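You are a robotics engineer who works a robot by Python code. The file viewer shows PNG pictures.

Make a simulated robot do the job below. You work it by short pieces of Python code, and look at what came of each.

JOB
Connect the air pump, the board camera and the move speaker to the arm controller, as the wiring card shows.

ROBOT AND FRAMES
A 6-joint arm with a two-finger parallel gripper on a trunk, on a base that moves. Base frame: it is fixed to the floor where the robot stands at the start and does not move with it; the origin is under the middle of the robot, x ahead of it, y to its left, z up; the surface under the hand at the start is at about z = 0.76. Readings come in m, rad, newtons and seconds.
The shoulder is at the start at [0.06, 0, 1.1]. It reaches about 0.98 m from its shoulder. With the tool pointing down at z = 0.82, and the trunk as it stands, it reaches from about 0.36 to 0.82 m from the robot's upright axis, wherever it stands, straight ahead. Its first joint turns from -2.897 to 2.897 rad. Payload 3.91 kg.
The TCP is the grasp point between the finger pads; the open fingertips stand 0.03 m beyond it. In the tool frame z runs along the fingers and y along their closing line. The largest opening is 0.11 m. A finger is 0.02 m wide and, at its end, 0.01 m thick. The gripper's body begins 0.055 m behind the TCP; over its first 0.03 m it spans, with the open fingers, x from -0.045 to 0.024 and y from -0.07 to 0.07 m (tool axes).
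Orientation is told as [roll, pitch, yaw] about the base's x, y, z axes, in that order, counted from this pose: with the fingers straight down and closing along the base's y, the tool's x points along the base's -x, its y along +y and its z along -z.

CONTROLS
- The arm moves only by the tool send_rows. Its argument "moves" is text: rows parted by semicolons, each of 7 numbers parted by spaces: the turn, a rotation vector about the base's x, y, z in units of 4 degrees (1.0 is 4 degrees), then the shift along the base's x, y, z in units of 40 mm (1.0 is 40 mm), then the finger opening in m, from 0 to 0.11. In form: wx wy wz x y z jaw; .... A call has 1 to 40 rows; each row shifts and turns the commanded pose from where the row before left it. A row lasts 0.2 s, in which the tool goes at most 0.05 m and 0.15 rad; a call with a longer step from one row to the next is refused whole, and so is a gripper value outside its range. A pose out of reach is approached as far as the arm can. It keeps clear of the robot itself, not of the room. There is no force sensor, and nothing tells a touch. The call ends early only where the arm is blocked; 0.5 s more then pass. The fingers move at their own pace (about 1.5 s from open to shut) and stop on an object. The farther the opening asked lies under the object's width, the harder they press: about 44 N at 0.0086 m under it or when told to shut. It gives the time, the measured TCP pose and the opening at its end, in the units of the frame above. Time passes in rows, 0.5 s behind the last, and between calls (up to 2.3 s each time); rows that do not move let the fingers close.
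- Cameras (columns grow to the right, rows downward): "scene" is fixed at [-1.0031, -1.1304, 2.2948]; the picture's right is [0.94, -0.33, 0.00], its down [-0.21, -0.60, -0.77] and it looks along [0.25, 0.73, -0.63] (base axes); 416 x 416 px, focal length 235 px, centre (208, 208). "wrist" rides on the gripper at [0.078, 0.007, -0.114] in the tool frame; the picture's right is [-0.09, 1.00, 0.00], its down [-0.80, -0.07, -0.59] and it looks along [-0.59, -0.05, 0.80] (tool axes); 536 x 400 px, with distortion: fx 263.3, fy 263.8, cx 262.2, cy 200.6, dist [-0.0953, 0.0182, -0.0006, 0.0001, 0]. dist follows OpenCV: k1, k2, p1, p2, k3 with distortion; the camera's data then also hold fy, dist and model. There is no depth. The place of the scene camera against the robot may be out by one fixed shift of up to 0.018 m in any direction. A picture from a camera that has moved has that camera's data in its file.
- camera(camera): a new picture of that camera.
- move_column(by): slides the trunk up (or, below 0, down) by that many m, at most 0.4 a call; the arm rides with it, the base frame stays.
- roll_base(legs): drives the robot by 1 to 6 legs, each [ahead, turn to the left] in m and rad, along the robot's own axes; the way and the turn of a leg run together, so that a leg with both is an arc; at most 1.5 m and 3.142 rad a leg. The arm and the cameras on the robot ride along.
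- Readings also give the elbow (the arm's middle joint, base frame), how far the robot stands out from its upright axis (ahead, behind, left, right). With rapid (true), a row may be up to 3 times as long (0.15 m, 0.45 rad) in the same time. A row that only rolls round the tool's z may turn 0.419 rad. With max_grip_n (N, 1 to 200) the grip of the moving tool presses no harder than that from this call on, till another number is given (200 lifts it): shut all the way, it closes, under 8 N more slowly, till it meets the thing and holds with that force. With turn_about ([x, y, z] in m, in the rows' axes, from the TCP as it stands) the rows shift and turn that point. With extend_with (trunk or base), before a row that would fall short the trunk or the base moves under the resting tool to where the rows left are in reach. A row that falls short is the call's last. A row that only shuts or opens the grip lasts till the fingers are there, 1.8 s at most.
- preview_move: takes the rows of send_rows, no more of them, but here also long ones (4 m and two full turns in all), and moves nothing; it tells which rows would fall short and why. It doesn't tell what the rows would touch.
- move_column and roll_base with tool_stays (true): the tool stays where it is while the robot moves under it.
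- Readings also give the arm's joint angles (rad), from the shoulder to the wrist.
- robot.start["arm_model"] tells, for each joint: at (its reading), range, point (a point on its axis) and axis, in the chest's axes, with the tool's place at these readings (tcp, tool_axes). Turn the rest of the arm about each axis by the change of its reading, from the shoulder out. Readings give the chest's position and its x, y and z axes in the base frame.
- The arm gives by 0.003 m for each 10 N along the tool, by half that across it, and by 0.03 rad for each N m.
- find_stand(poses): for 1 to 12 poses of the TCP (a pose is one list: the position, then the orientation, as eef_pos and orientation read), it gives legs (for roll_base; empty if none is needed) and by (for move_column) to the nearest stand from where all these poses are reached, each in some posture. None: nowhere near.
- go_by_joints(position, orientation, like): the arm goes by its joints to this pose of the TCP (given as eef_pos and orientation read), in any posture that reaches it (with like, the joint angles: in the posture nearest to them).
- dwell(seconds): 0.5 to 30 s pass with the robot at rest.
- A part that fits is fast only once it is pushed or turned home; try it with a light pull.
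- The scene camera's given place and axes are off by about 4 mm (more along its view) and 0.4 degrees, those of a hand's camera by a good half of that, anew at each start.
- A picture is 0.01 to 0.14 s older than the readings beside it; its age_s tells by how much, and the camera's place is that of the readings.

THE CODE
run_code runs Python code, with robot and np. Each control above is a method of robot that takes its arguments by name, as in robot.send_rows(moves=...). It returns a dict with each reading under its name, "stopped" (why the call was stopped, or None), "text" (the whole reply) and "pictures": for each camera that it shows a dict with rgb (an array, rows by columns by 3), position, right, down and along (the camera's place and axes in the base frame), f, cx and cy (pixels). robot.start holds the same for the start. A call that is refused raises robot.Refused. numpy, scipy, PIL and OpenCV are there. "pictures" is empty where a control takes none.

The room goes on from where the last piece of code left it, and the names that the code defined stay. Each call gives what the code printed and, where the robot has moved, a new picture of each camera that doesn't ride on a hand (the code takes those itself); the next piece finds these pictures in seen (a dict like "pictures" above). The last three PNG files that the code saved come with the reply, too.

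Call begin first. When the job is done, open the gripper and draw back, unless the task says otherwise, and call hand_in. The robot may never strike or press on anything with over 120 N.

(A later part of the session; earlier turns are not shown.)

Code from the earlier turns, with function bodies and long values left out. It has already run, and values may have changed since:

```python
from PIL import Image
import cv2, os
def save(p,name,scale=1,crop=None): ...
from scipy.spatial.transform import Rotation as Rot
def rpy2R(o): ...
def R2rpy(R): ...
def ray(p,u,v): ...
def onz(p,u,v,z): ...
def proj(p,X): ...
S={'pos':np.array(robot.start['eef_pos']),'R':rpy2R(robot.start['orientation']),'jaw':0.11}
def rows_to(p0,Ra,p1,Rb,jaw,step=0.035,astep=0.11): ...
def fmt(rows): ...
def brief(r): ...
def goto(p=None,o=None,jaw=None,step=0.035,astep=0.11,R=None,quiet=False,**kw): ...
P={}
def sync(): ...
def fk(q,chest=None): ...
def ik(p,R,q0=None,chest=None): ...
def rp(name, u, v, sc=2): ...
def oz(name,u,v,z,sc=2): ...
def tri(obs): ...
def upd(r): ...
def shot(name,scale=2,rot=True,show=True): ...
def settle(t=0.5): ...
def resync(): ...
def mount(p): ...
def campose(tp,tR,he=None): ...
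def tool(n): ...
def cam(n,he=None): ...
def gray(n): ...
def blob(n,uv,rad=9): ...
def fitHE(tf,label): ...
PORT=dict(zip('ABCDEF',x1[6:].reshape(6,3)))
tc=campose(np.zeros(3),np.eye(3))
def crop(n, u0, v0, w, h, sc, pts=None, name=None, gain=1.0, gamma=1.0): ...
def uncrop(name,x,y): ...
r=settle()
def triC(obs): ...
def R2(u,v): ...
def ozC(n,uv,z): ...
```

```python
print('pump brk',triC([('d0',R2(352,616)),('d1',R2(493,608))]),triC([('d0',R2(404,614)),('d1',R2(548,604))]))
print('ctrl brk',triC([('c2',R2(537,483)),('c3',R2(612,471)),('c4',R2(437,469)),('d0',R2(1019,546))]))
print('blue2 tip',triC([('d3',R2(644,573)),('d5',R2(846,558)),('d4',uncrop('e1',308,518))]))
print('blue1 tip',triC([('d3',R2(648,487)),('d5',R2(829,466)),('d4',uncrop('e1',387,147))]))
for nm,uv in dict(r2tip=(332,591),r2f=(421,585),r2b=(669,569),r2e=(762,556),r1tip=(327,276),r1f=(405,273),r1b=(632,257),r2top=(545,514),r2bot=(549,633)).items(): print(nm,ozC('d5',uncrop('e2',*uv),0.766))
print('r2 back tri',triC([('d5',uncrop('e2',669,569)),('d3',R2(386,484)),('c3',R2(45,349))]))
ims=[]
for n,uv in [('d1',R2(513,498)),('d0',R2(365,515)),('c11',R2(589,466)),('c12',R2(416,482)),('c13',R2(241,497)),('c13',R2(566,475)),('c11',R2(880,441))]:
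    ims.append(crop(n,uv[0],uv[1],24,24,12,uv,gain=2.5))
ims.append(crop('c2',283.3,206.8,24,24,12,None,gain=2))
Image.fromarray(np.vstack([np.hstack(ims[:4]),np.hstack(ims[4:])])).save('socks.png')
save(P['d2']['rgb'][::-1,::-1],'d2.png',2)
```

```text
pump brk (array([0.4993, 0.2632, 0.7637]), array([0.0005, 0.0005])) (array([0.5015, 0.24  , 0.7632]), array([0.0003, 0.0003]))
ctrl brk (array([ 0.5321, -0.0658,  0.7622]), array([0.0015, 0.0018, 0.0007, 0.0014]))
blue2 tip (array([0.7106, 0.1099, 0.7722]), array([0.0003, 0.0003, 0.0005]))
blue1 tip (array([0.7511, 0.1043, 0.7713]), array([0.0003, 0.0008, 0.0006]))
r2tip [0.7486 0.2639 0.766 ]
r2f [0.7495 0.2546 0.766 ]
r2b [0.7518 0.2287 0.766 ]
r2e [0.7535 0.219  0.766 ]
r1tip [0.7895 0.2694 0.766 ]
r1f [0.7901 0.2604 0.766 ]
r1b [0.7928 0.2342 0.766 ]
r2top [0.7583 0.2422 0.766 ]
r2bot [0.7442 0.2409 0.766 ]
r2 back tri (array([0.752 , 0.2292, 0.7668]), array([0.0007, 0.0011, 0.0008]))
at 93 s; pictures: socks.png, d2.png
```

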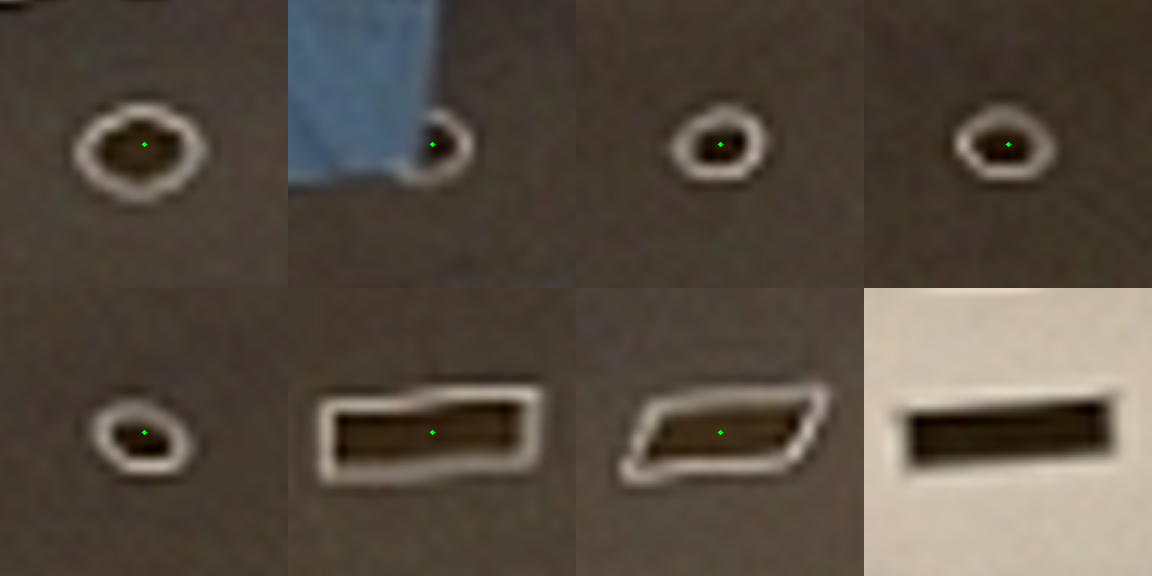

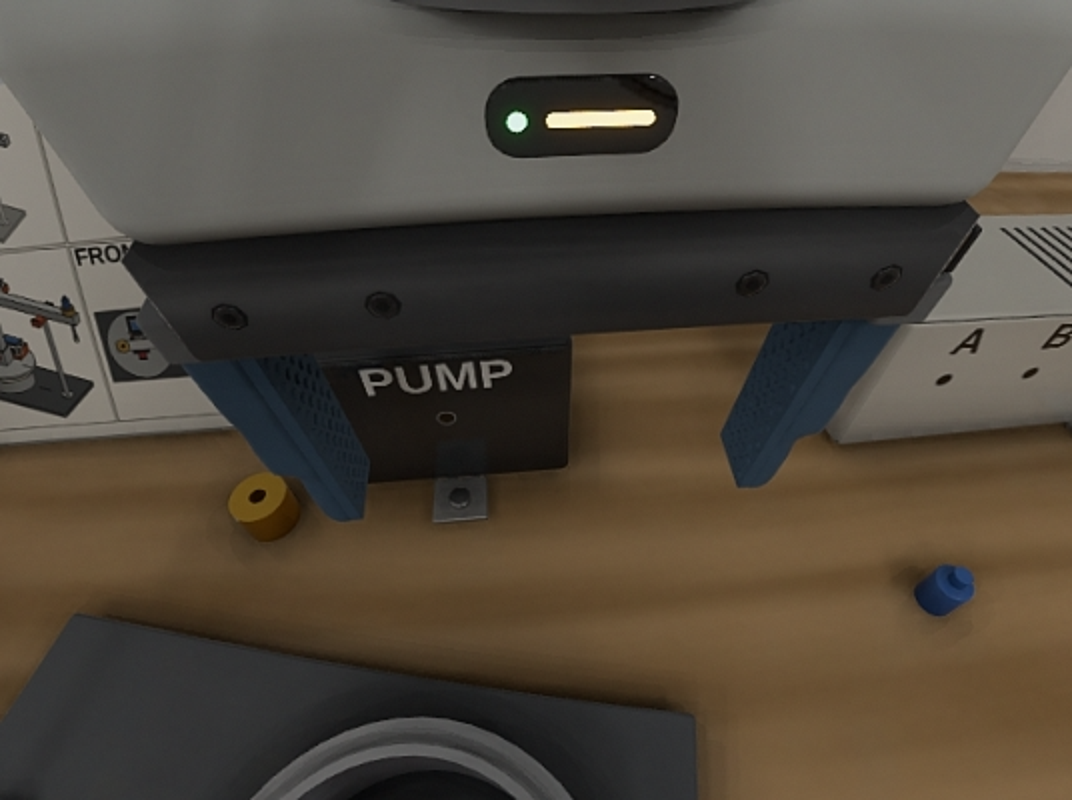

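```python
def ring(n,uv,rad=7,radx=None):
    g=gray(n);ui,vi=int(round(uv[0])),int(round(uv[1]));rx=radx or rad
    w=g[vi-rad:vi+rad+1,ui-rx:ui+rx+1];bg=np.median(np.r_[w[0],w[-1],w[:,0],w[:,-1]])
    W=cv2.resize(w,None,fx=8,fy=8,interpolation=cv2.INTER_CUBIC)
    m=(W>bg+0.2*(W.max()-bg)).astype(np.uint8)
    pts=cv2.findNonZero(m);h=cv2.convexHull(pts);M=cv2.moments(h)
    return np.array([(M['m10']/M['m00']+.5)/8-.5+ui-rx,(M['m01']/M['m00']+.5)/8-.5+vi-rad])
SOCK={}
o=[(n,ring(n,uv)) for n,uv in[('d1',R2(513,498)),('d2',R2(447,417))]];print(o);SOCK['pump'],e=triC(o+[('d0',R2(364,515.5))]);print(SOCK['pump'],e)
o=[(n,ring(n,uv,6)) for n,uv in[('c11',R2(589,466)),('c12',R2(416,482)),('c13',R2(241,497))]];SOCK['spk'],e=triC(o);print(SOCK['spk'],e)
o=[(n,ring(n,uv,7,12)) for n,uv in[('c13',R2(566,475)),('c11',R2(880,441))]];SOCK['cam'],e=triC(o);print(SOCK['cam'],e)
def yawof(a,b): d=np.array(b)-a;return np.arctan2(d[0],-d[1])
for nm,n,a,b in [('pump','d1',(412,568),(623,552)),('pump','d0',(286,577),(486,564)),('spk','c11',(507,537),(663,526)),('cam','c13',(484,547),(645,535)),('ctrl','c2',(380,452),(715,426))]:
    A=ozC(n,R2(*a),.7615);B=ozC(n,R2(*b),.7615);print(nm,A,B,yawof(A,B))
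print(yawof(PORT['A'],PORT['F']),yawof(SOCK['pump'],SOCK['cam']))
def plen(n,pts,f=None):
    X=np.array([(oz(n,u,v,.763) if 'rd' not in P[n] else ozC(n,R2(u,v),.763)) for u,v in pts]);return np.linalg.norm(np.diff(X,axis=0),axis=1).sum()
print('red',plen('d5',[(555,466),(600,495),(660,507),(740,492),(830,466),(950,448),(995,433),(1010,408),(990,378),(950,360),(890,355),(740,387),(620,415),(575,410),(543,388)]))
print('blue',plen('a4',[(622,527),(650,551),(690,556),(780,542),(850,532),(900,542),(918,575),(900,597),(830,602),(700,605),(655,598),(625,568)]))
print('yellow',plen('b2',[(640,475),(665,497),(700,502),(770,501),(800,515),(804,540),(780,556),(720,551),(670,537),(633,514)]))
```

```text
[('d1', array([279.0856, 149.6412])), ('d2', array([312.2047, 190.3686]))]
[0.5215 0.2538 0.8057] [0.0002 0.0007 0.0005]
[ 0.582  -0.3223  0.8049] [0.0007 0.0007 0.0002]
[ 0.5958 -0.452   0.8039] [0.0005 0.0005]
pump [0.52   0.3027 0.7615] [0.5291 0.2053 0.7615] 0.09284412391795448
pump [0.5208 0.3037 0.7615] [0.5304 0.2062 0.7615] 0.0971572836877505
spk [ 0.5797 -0.2857  0.7615] [ 0.5856 -0.358   0.7615] 0.0808966412793619
cam [ 0.5937 -0.4151  0.7615] [ 0.6002 -0.4885  0.7615] 0.08888271370153207
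ctrl [0.5466 0.0088 0.7615] [ 0.5624 -0.149   0.7615] 0.09974692779095475
0.10339722657401683 0.10477185824642904
red 0.5038251445680995
blue 0.6532446397507407
yellow 0.3786913884310101
at 93 s; pictures: none, as the robot has not moved
```

```python
goto([0.69,0.20,0.93],[0,0,0.1],quiet=True)
goto([0.69,0.20,0.93],[0,0,1.66],jaw=0.032,quiet=True)
resync()
goto([0.7508,0.2402,0.83],[0,0,1.66],step=0.02);r=settle();print(r['text']);print(fk(r['joint angles'])[0],R2rpy(fk(r['joint angles'])[1]))
shot('g0')
crop('g0',*proj(cam('g0'),[0.7508,0.2402,0.7668])[0],130,110,8,proj(cam('g0'),[[0.7486,0.2639,0.7665],[0.7495,0.2546,0.7725],[0.7518,0.2287,0.7725]]),'e1',gain=1.6);
```

```text
t 100.1 pos [0.7503 0.2406 0.8299] rpy [0.002 0.001 1.658] open 0.0314 stopped None
time: 100.6
eef_pos: [0.7503, 0.2406, 0.8302]
orientation: [0.002, 0.001, 1.658]
opening: 0.0314
joint angles: [-0.335, 1.031, 0.0, 0.782, 0.002, 1.332, -1.325]
elbow: [0.4028, 0.1197, 1.0852]
trunk travel left (down, up): [-0.335, 0.275]
robot x, y, heading: [0.0024, -0.004, 0.001]
stands out: [0.808, 0.26, 0.29, 0.263]
chest position: [0.0001, -0.0006, 0.9136]
chest axes: [[1.0, 0.0, -0.0003], [0.0, 1.0, -0.0001], [0.0003, 0.0001, 1.0]]
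[0.7494 0.2398 0.8298] [ 0.0037 -0.0011  1.6596]
at 101 s; pictures: scene, g0.png, e1.png
```

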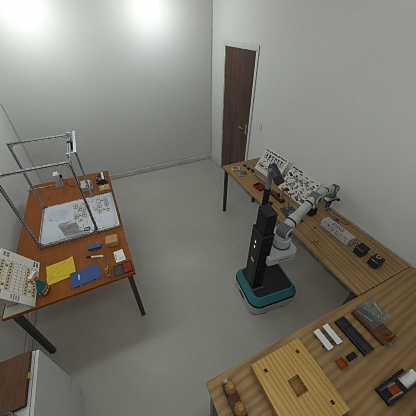

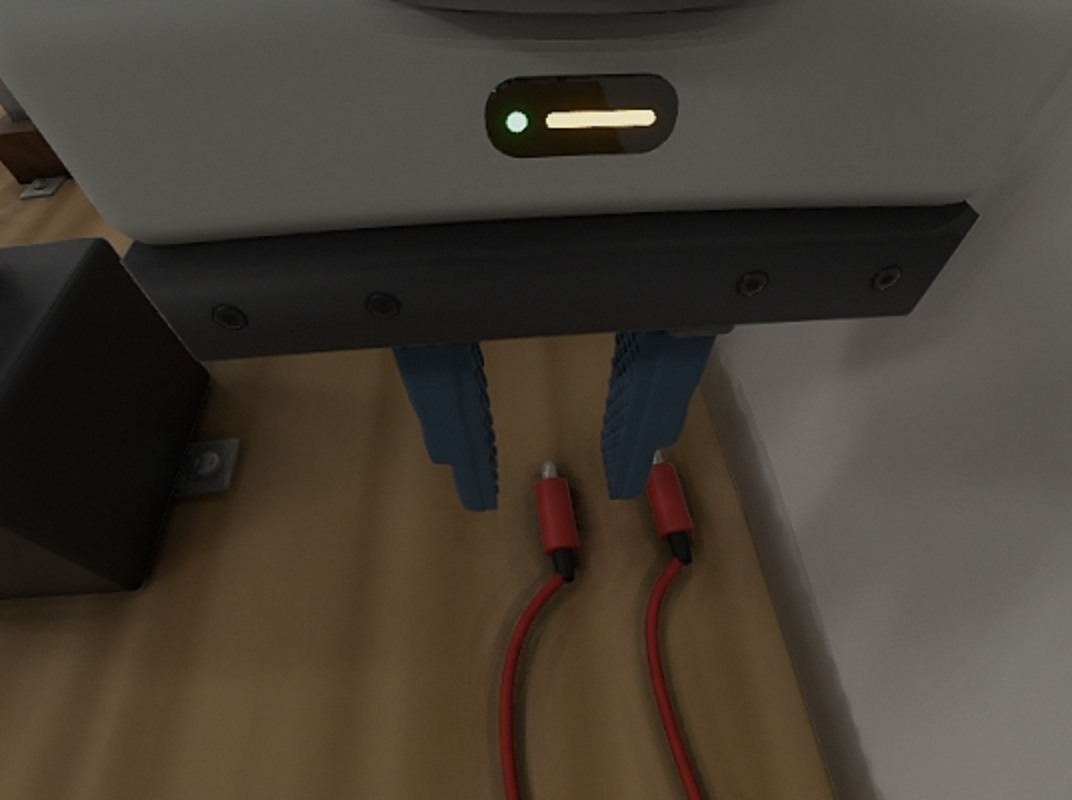

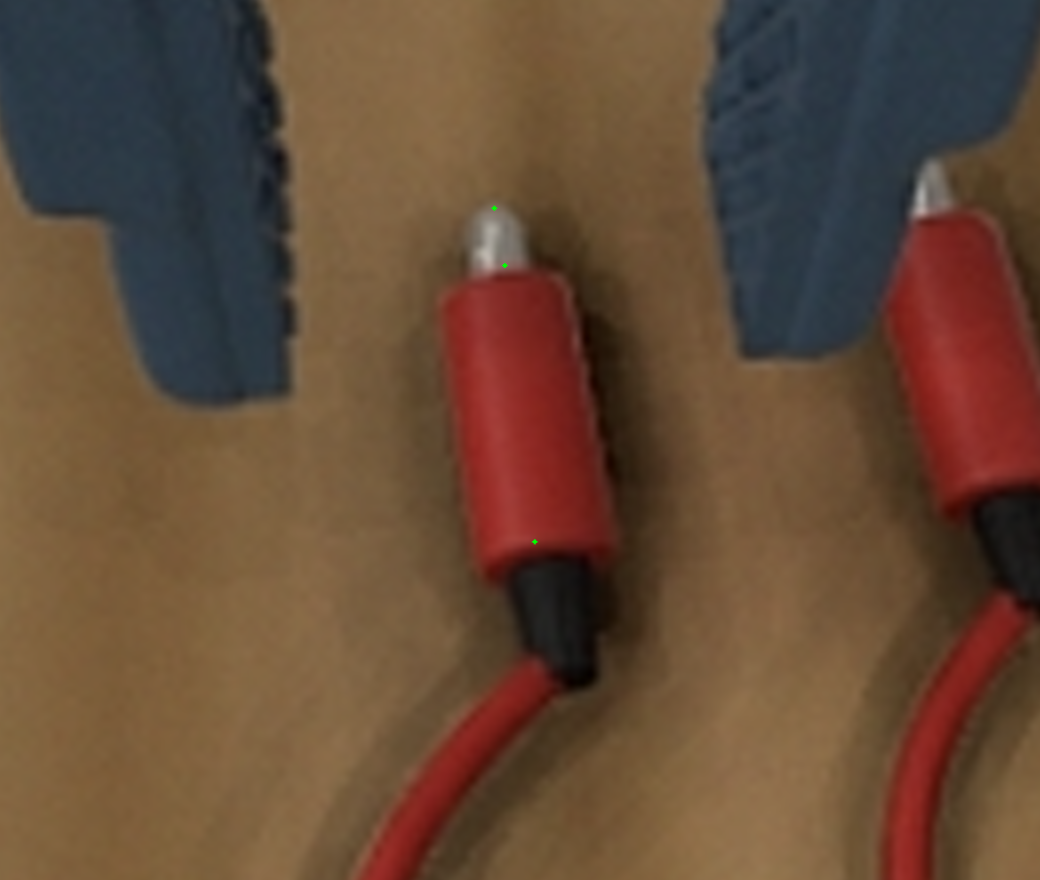

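```python
def cur():
    r=S['last'];return fk(r['joint angles'],r['chest position'])
def pgoto(p,o=None,R=None,n=2,step=0.015,tol=0.0003,verbose=True,**kw):
    if R is None: R=S['R'] if o is None else rpy2R(o)
    p=np.array(p,float)
    for i in range(n):
        S['pos'],S['R']=cur()
        r=goto(p,R=R,step=step,quiet=True,**kw);settle()
        pp,RR=cur();e=pp-p;ea=Rot.from_matrix(RR@R.T).as_rotvec()
        if r['stopped'] or (np.abs(e).max()<tol and np.abs(ea).max()<0.004): break
    if verbose: print('at',pp,'err mm',(e*1000).round(2),'ang',ea.round(3),'open',S['last']['opening'])
    return r
def grip(j,**kw):
    r=robot.send_rows(moves='0 0 0 0 0 0 %f'%j,**kw);upd(r);S['jaw']=j;r=settle();print('opening',r['opening']);return r
pgoto([0.7511,0.2398,0.805],[0,0,1.665])
pgoto([0.7511,0.2398,0.7917],[0,0,1.665],step=0.005)
shot('g1',show=False)
grip(0.0,max_grip_n=40);settle();print(cur()[0],S['last']['opening'])
shot('g2',show=False)
a=crop('g1',258,180,70,110,7,None,gain=1.8);b=crop('g2',258,180,70,110,7,None,gain=1.8)
Image.fromarray(np.hstack([a,b])).save('e1.png')
```

```text
at [0.7516 0.239  0.806 ] err mm [ 0.48 -0.79  1.05] ang [ 0.001  0.002 -0.006] open 0.0314
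at [0.7515 0.2391 0.7925] err mm [ 0.43 -0.71  0.84] ang [-0.003 -0.005  0.004] open 0.0314
opening 0.011
[0.7518 0.2392 0.7918] 0.011
at 107 s; pictures: scene, e1.png
```

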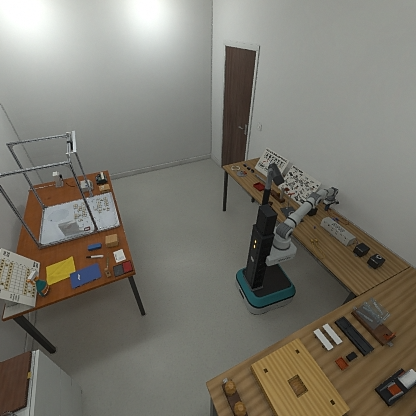

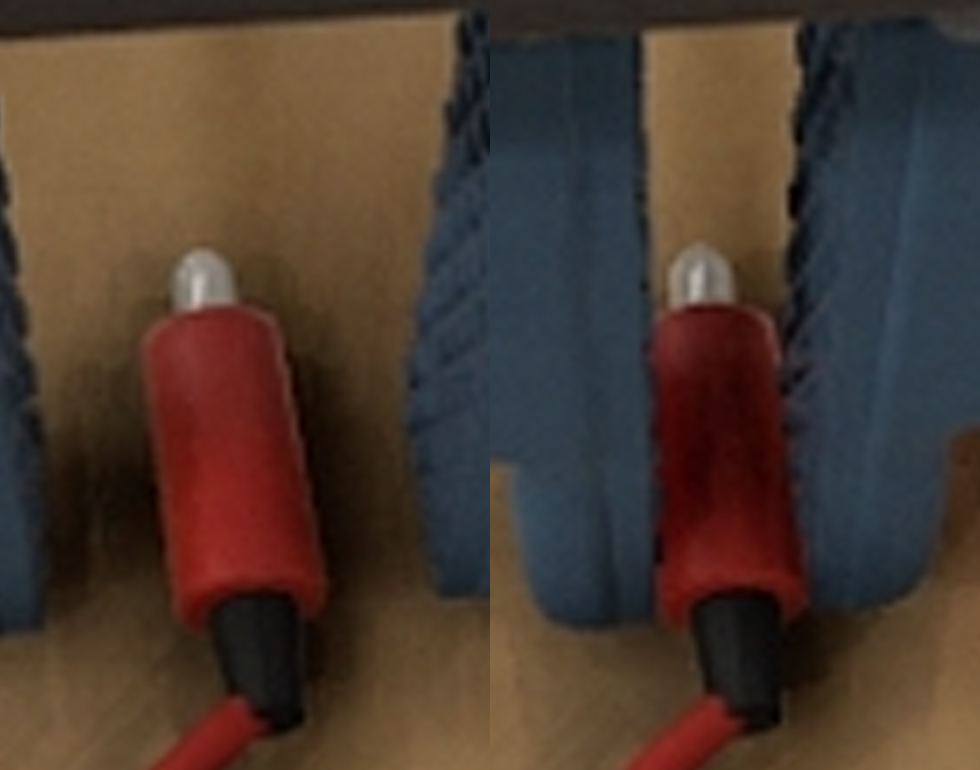

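```python
a=crop('g2',260,190,40,40,20,None,'e1',gain=1.8)
tp,tR=tool('g2')
uv=uncrop('g2',208,243);print(uv)
X=ozC('g2',uv,0.7668);print(X,tR.T@(X-tp))
tp1,tR1=tool('g1');X=ozC('g1',uncrop('g1',202,249),0.7668);print(X,tR1.T@(X-tp1))
S['pos'],S['R']=cur()
goto(S['pos']+[0,0,0.03],step=0.008)
goto([0.72,0.21,0.95],step=0.015);settle()
shot('g3')
```

```text
[263.2857 200.2857]
[0.7497 0.2647 0.7668] [-0.0257 -0.0003  0.0249]
[0.7489 0.2645 0.7668] [-0.0256  0.0003  0.0256]
t 108.4 pos [0.7511 0.2417 0.8222] rpy [-0.005  0.003  1.668] open 0.0110 stopped None
t 110.8 pos [0.7194 0.2102 0.9483] rpy [-0.003  0.003  1.668] open 0.0110 stopped None
at 111 s; pictures: scene, e1.png, g3.png
```

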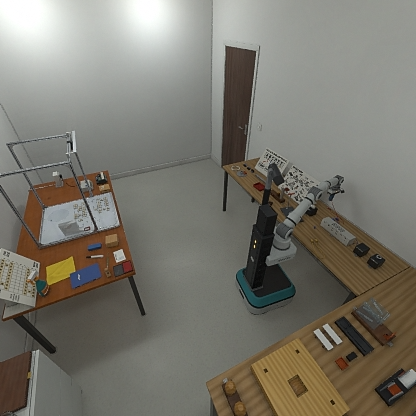

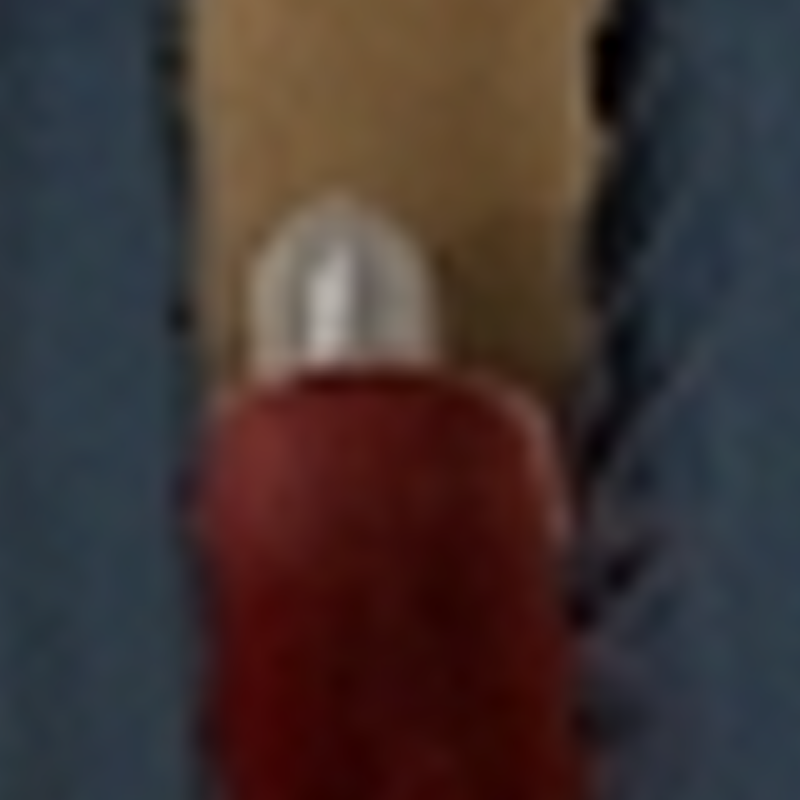

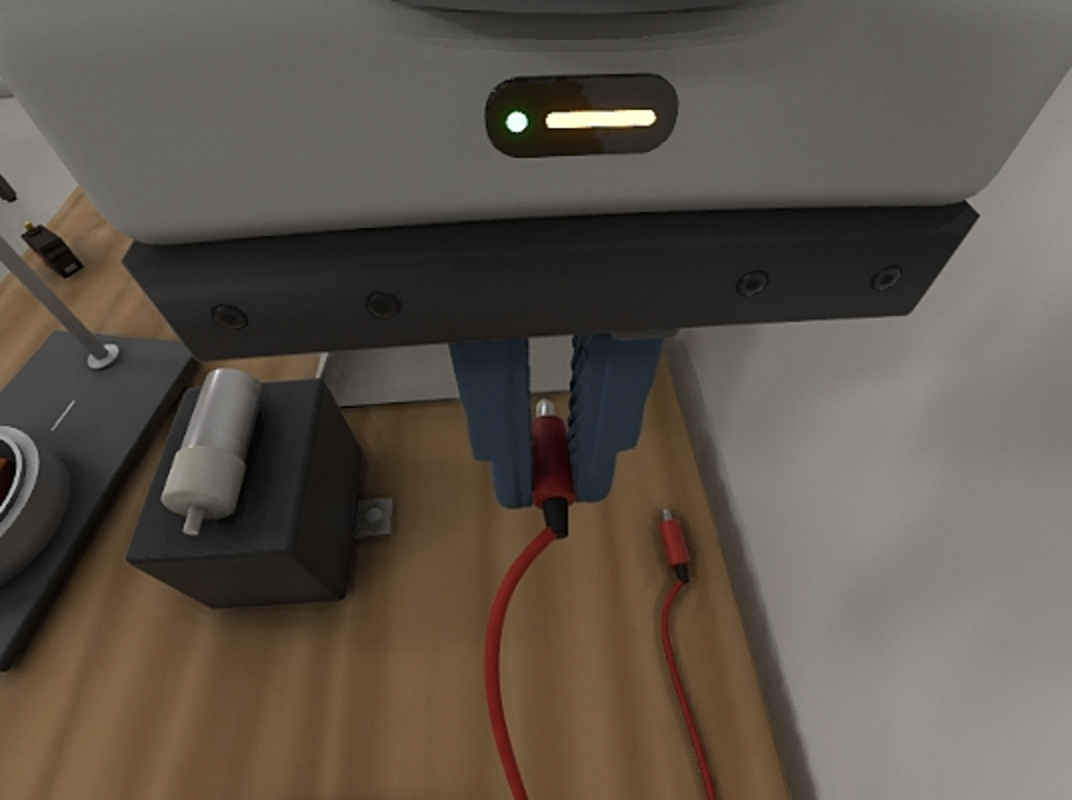

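```python
goto([0.69,0.17,1.08],[0,0,1.3],step=0.02);settle()
shot('g4')
def sc(name='s.png',box=(290,170,400,280),k=9,gain=1.5):
    p=robot.camera(camera='scene')['pictures']['scene']
    im=np.clip(p['rgb']*gain,0,255).astype(np.uint8);save(im,name,k,box);return p
sc();
```

```text
t 113.2 pos [0.6907 0.1707 1.0786] rpy [-0.002 -0.003  1.299] open 0.0110 stopped None
at 114 s; pictures: scene, g4.png, s.png
```

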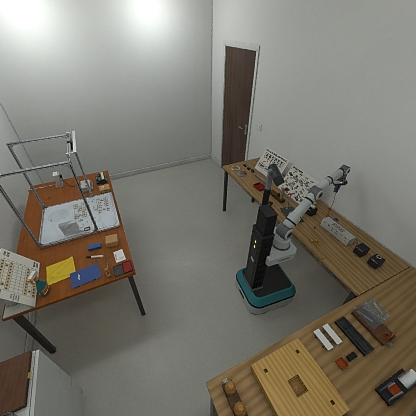

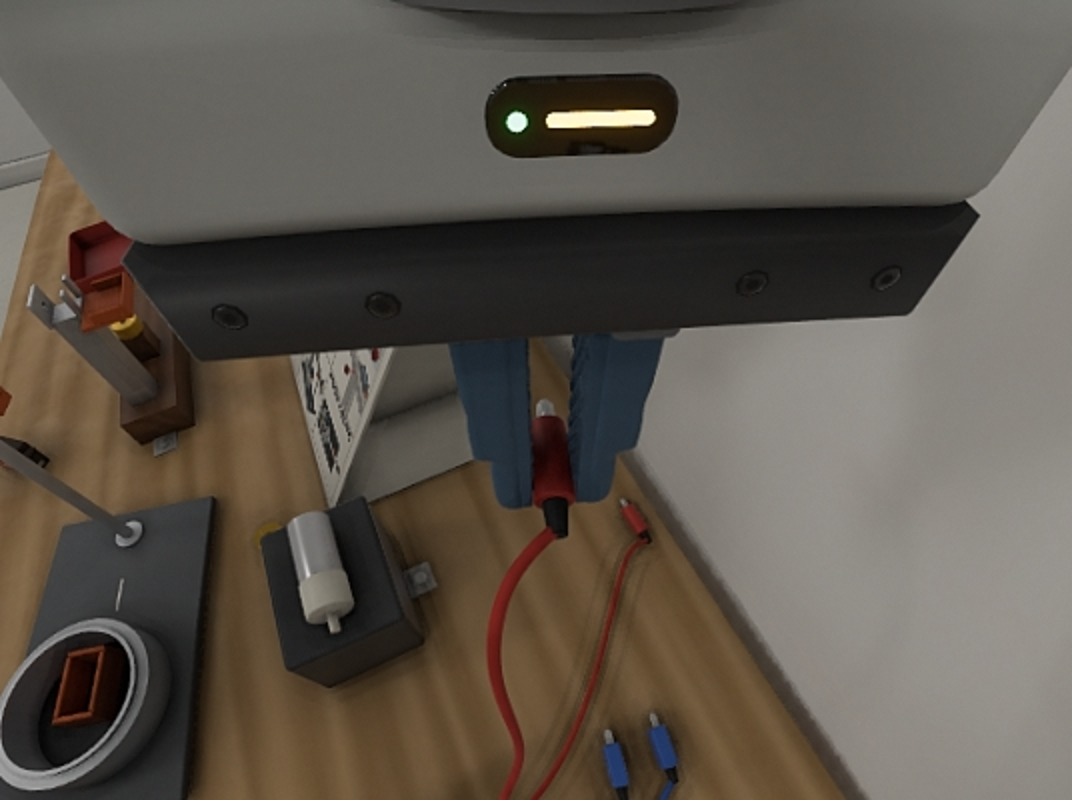

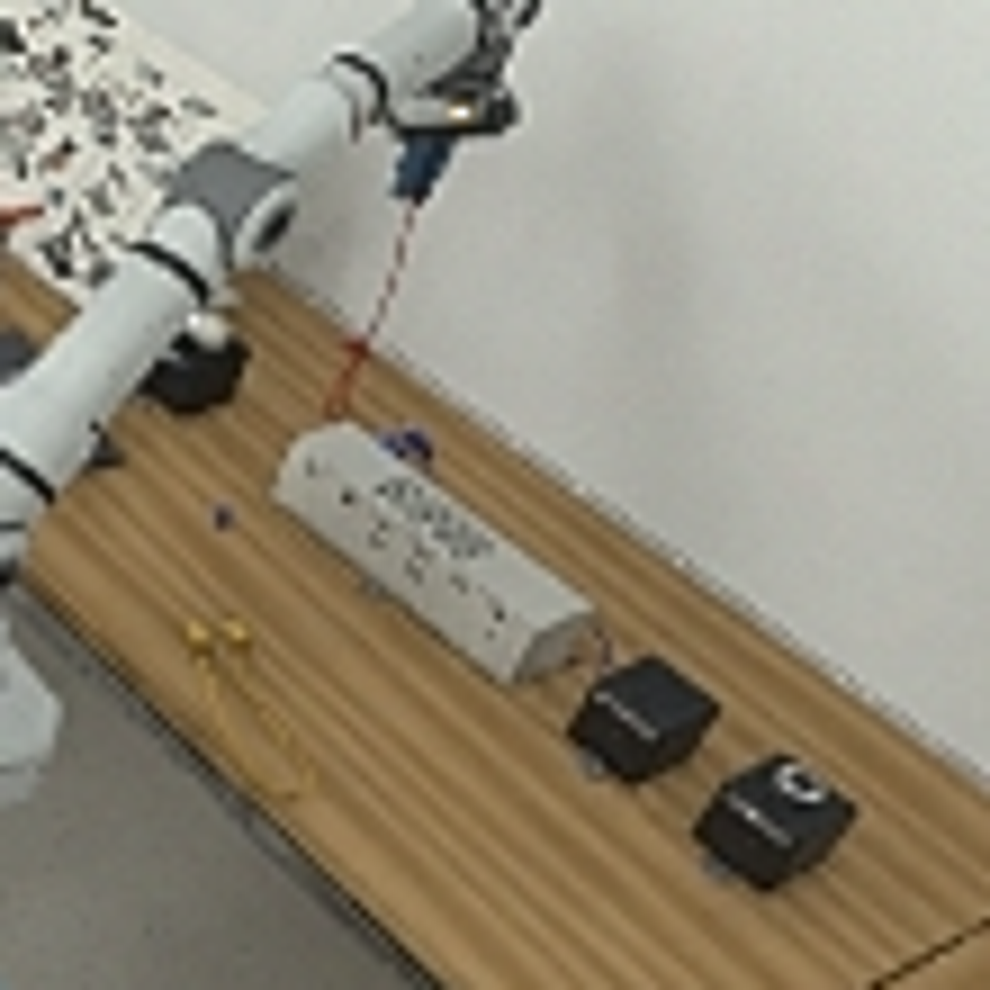

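```python
goto([0.55,0.14,1.08],[0,0,0.1],step=0.02,astep=0.08);settle()
shot('g5');sc();
```

```text
t 119.9 pos [0.5494 0.1411 1.0802] rpy [ 0.001 -0.001  0.095] open 0.0110 stopped None
at 121 s; pictures: scene, g5.png, s.png
```

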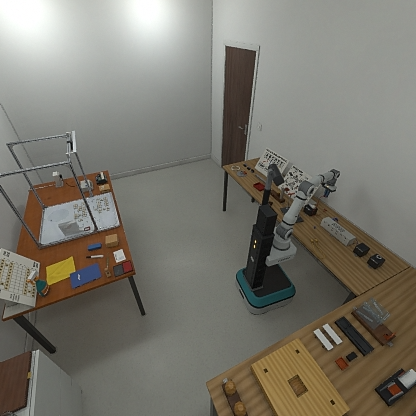

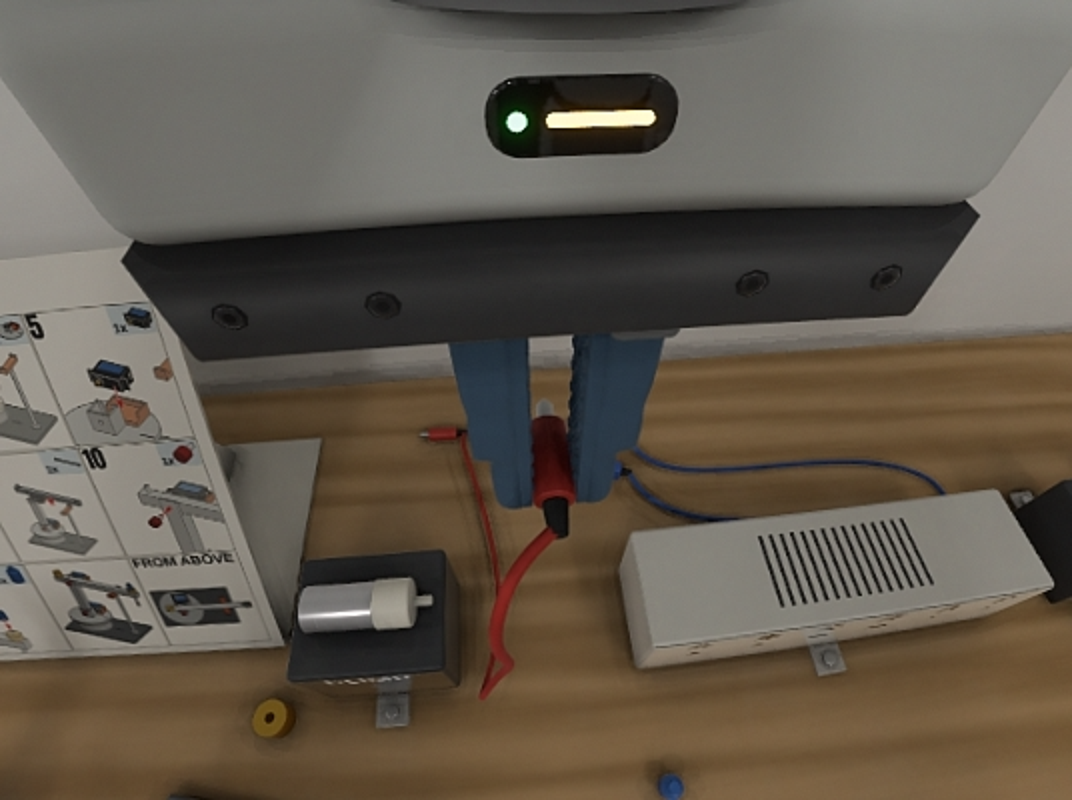

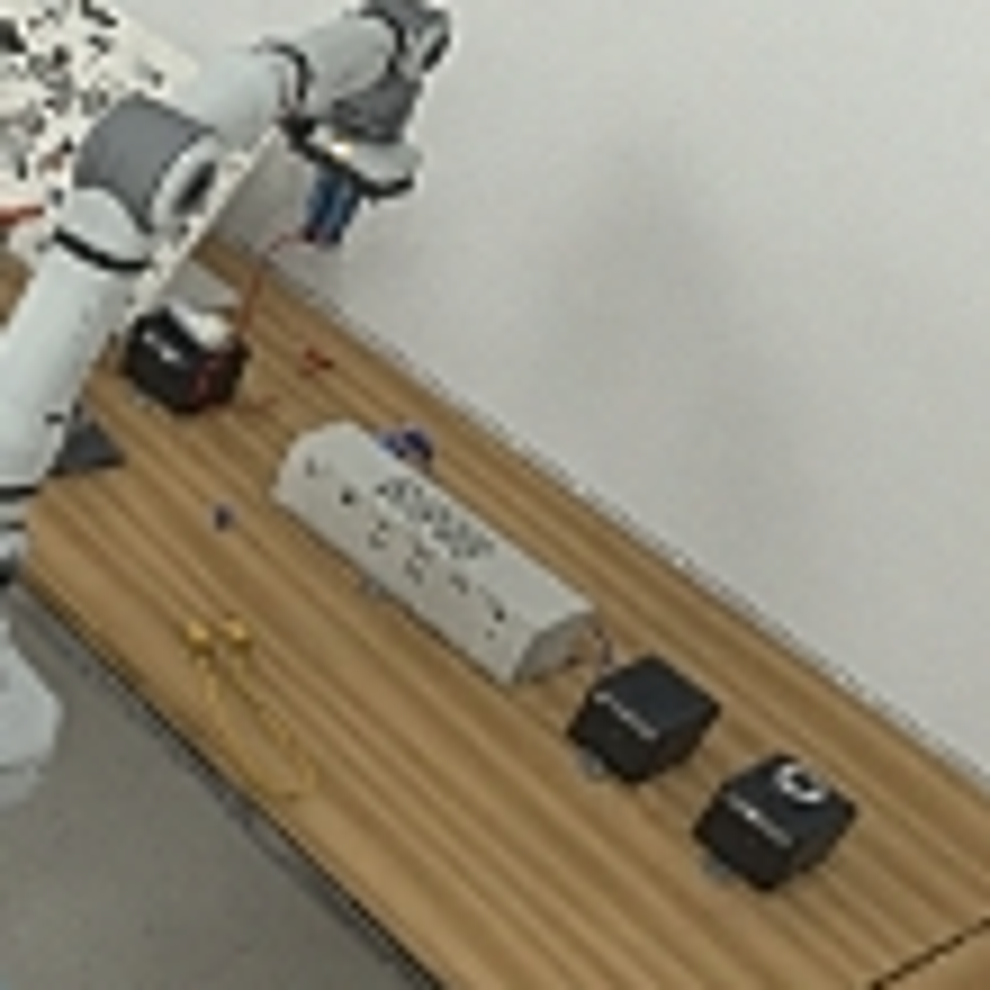

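```python
print(ozC('g5',R2(441,434),0.7668))
goto([0.46,0.11,1.08],step=0.012);settle()
shot('g6');sc();
```

```text
[0.7442 0.244  0.7668]
t 125.2 pos [0.4614 0.1111 1.0784] rpy [ 0.001 -0.001  0.096] open 0.0110 stopped None
at 126 s; pictures: scene, g6.png, s.png
```

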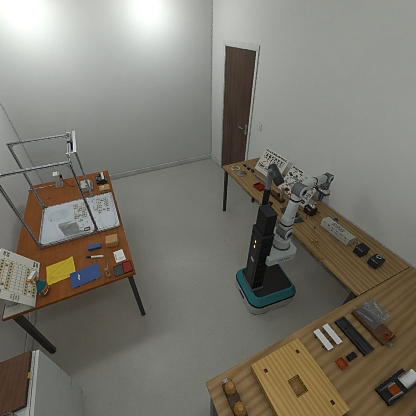

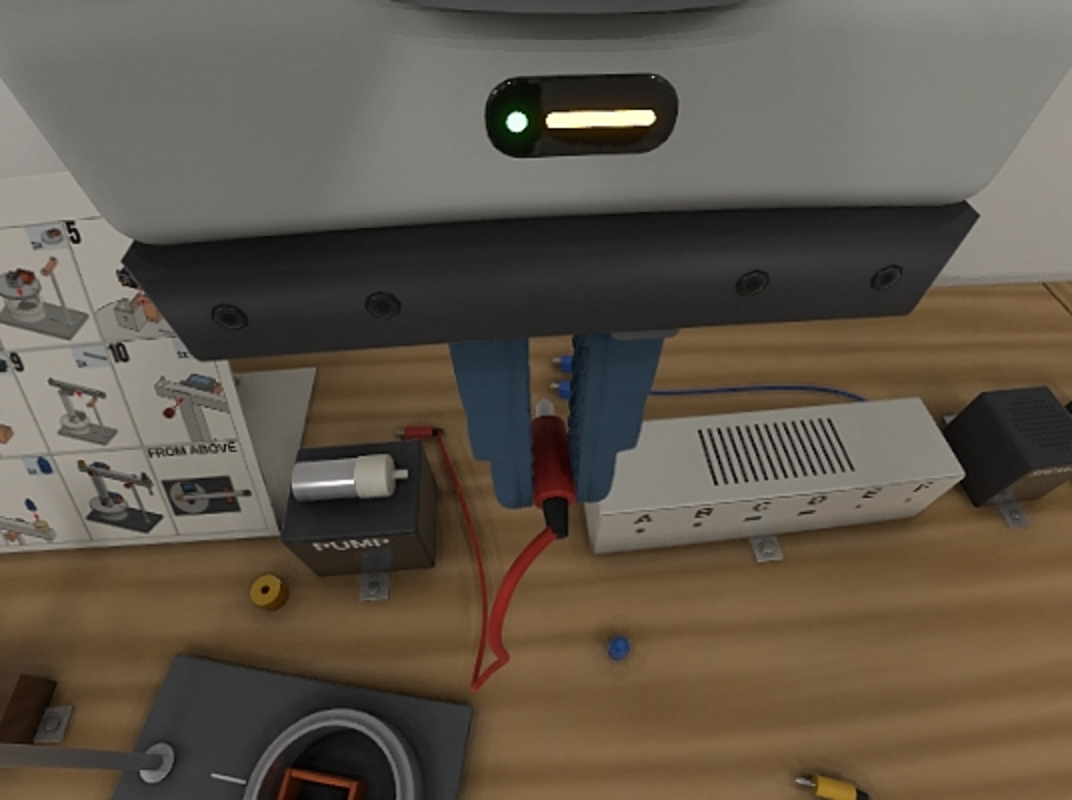

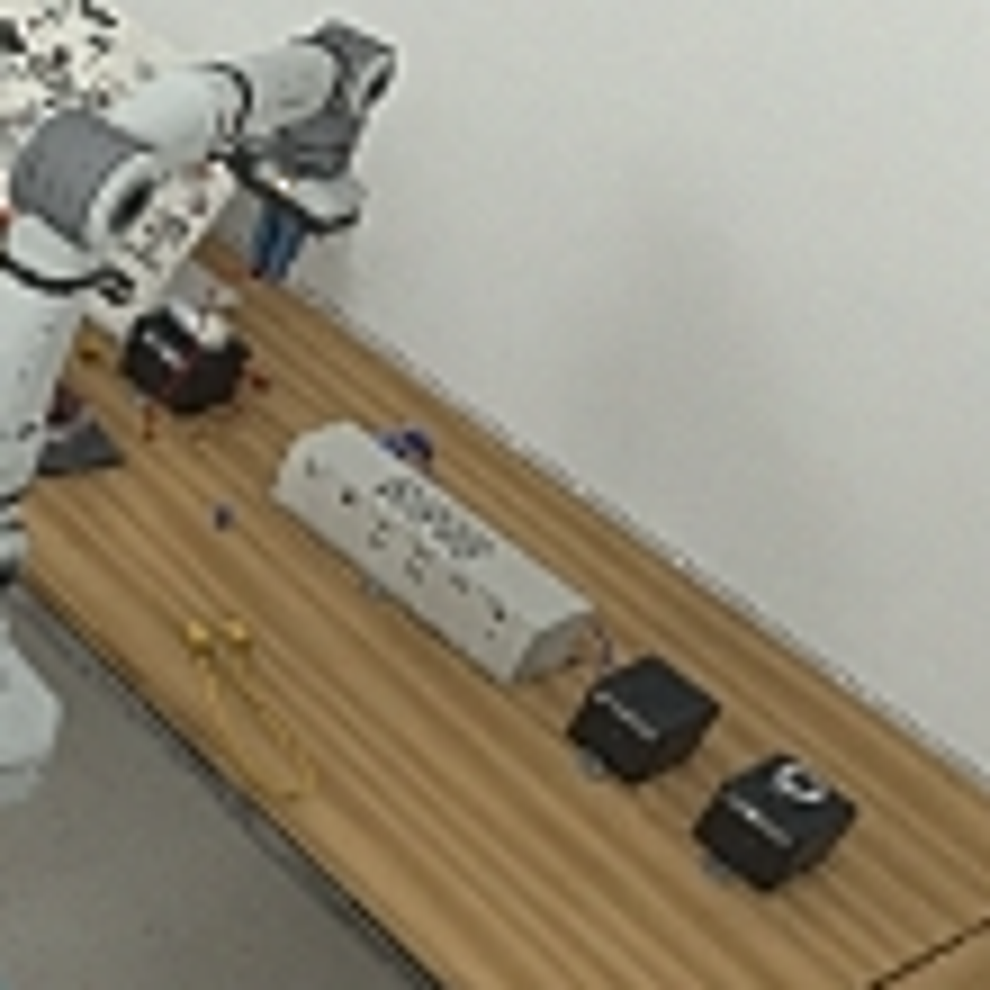

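```python
print(ozC('g6',R2(418,432),0.7668))
goto([0.57,0.12,0.97],step=0.012);settle()
shot('g7')
goto([0.53,0.14,0.88],step=0.012);settle()
shot('g8');sc();
```

```text
[0.6573 0.2376 0.7668]
t 132.2 pos [0.5705 0.1206 0.9691] rpy [0.001 0.001 0.096] open 0.0110 stopped None
t 135.0 pos [0.5305 0.1404 0.8789] rpy [0.001 0.001 0.096] open 0.0110 stopped None
at 135 s; pictures: scene, g7.png, g8.png, s.png
```

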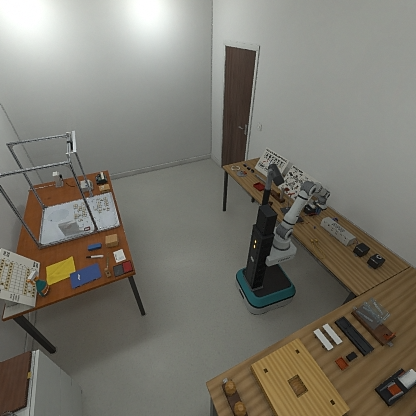

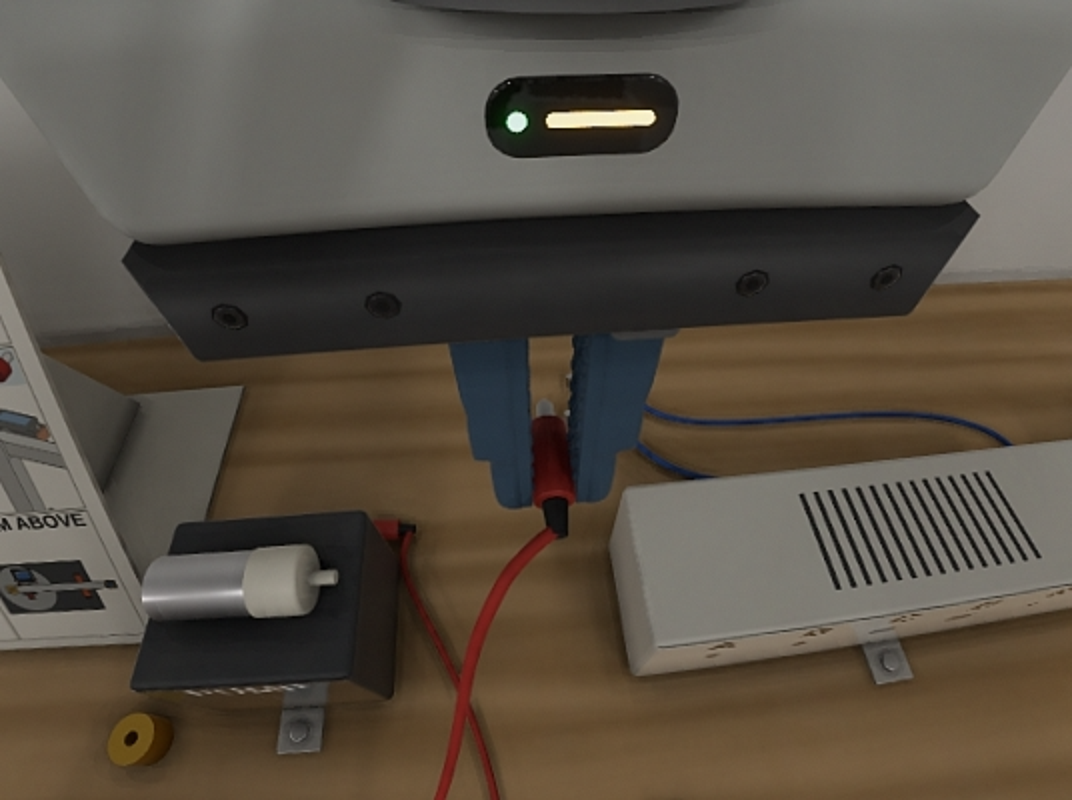

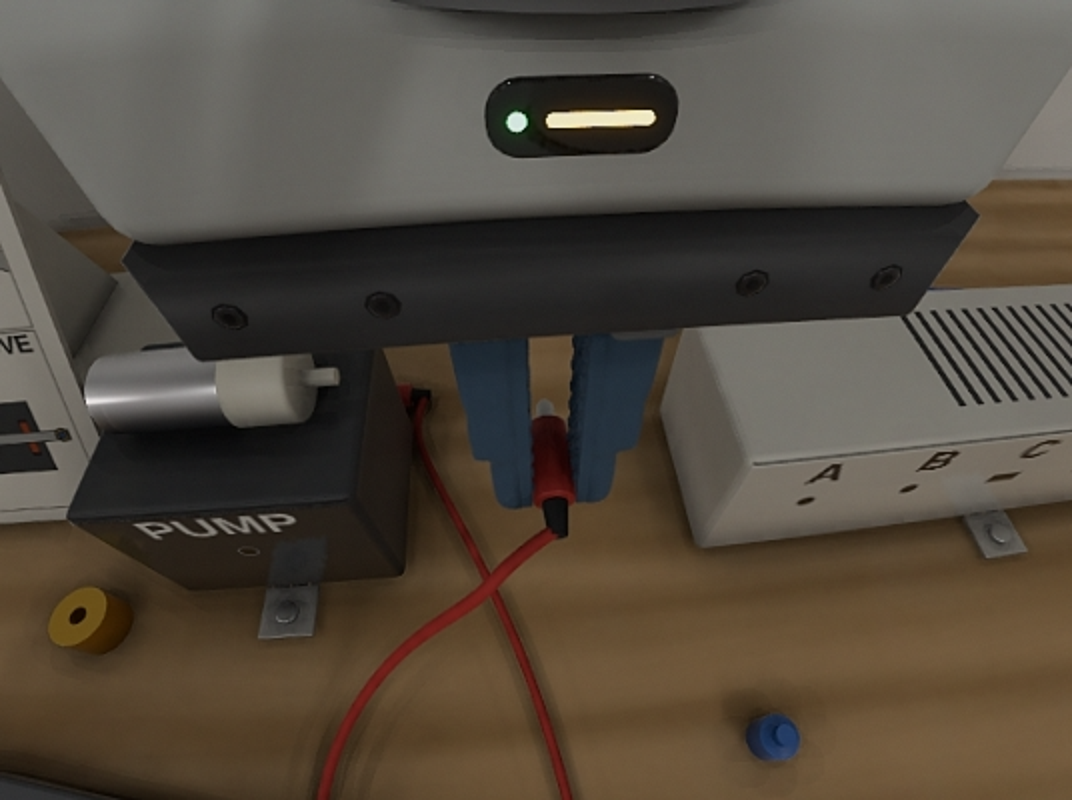

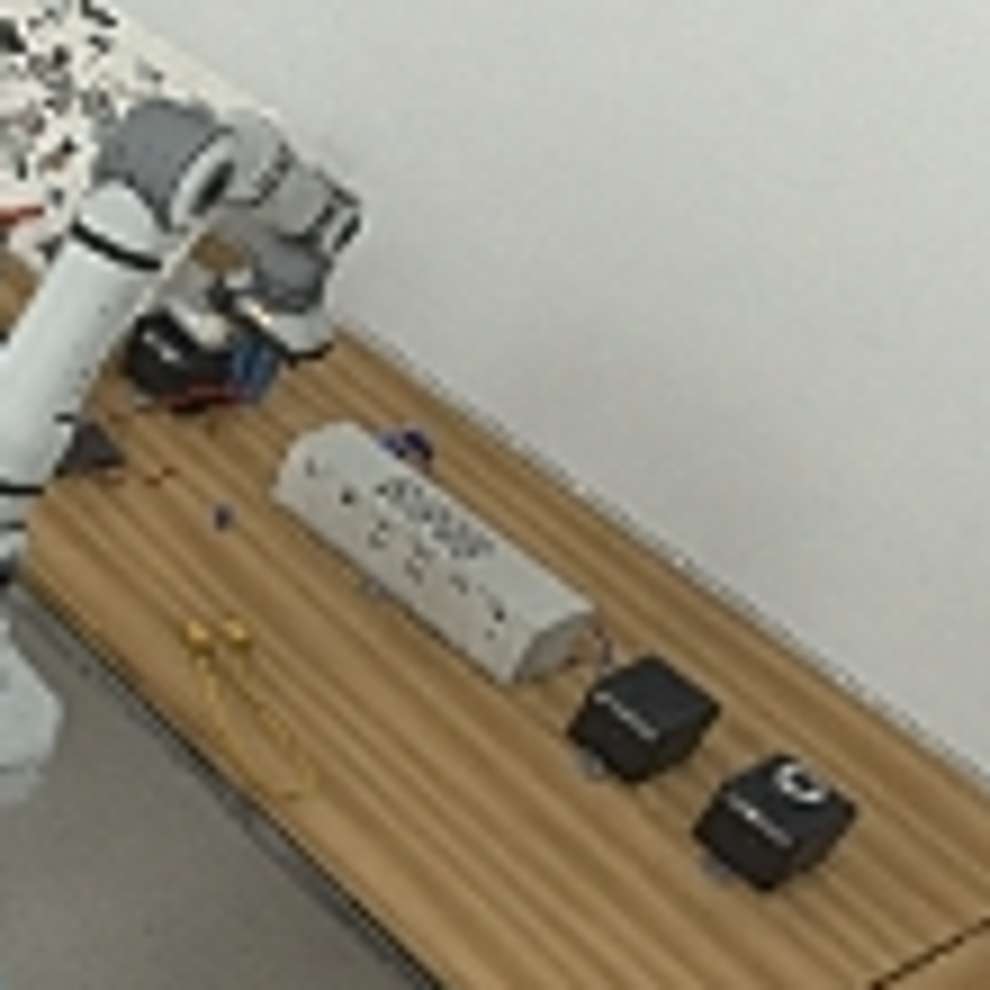

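```python
print(ozC('g8',R2(428,397),0.7668),ozC('g7',R2(414,528),0.7668))
TIP=np.array([-0.0257,-0.0003,0.025]);YAW=0.098
NRM=np.array([np.cos(YAW),np.sin(YAW),0]);LAT=np.array([-np.sin(YAW),np.cos(YAW),0]);UP=np.array([0,0,1.])
def tcp_for(sock,gap,R=None,dl=0,dz=0):
    R=rpy2R([0,0,YAW]) if R is None else R
    return sock-gap*NRM+dl*LAT+dz*UP-R@TIP
goto([0.485,0.18,0.87],[0,0,YAW],step=0.012)
goto([0.48,0.25,0.86],step=0.012);settle();shot('g9')
pgoto(tcp_for(SOCK['pump'],0.015),[0,0,YAW],step=0.008,n=1)
shot('h0');
def show(n,sock,name='e1',gain=2.2):
    tp,tR=tool(n);c=cam(n);tip=tp+tR@TIP;gap=(sock-tip)@NRM
    print('tip rel socket (gap,lat,z) mm',np.round([gap*1e3,(tip-sock)@LAT*1e3,(tip-sock)[2]*1e3],2))
    return crop(n,260,198,50,70,14,proj(c,[sock,tip]),name,gain=gain,gamma=0.8)
show('h0',SOCK['pump']);
```

```text
[0.6217 0.2062 0.7668] [0.625  0.207  0.7668]
t 137.1 pos [0.486  0.1808 0.8674] rpy [0.    0.001 0.096] open 0.0110 stopped None
t 138.9 pos [0.4806 0.2519 0.8583] rpy [0.001 0.001 0.096] open 0.0110 stopped None
at [0.4811 0.2507 0.8321] err mm [0.11 0.54 1.37] ang [ 0.003 -0.002 -0.001] open 0.011
tip rel socket (gap,lat,z) mm [14.8   0.55  1.42]
at 141 s; pictures: scene, g9.png, h0.png, e1.png
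```

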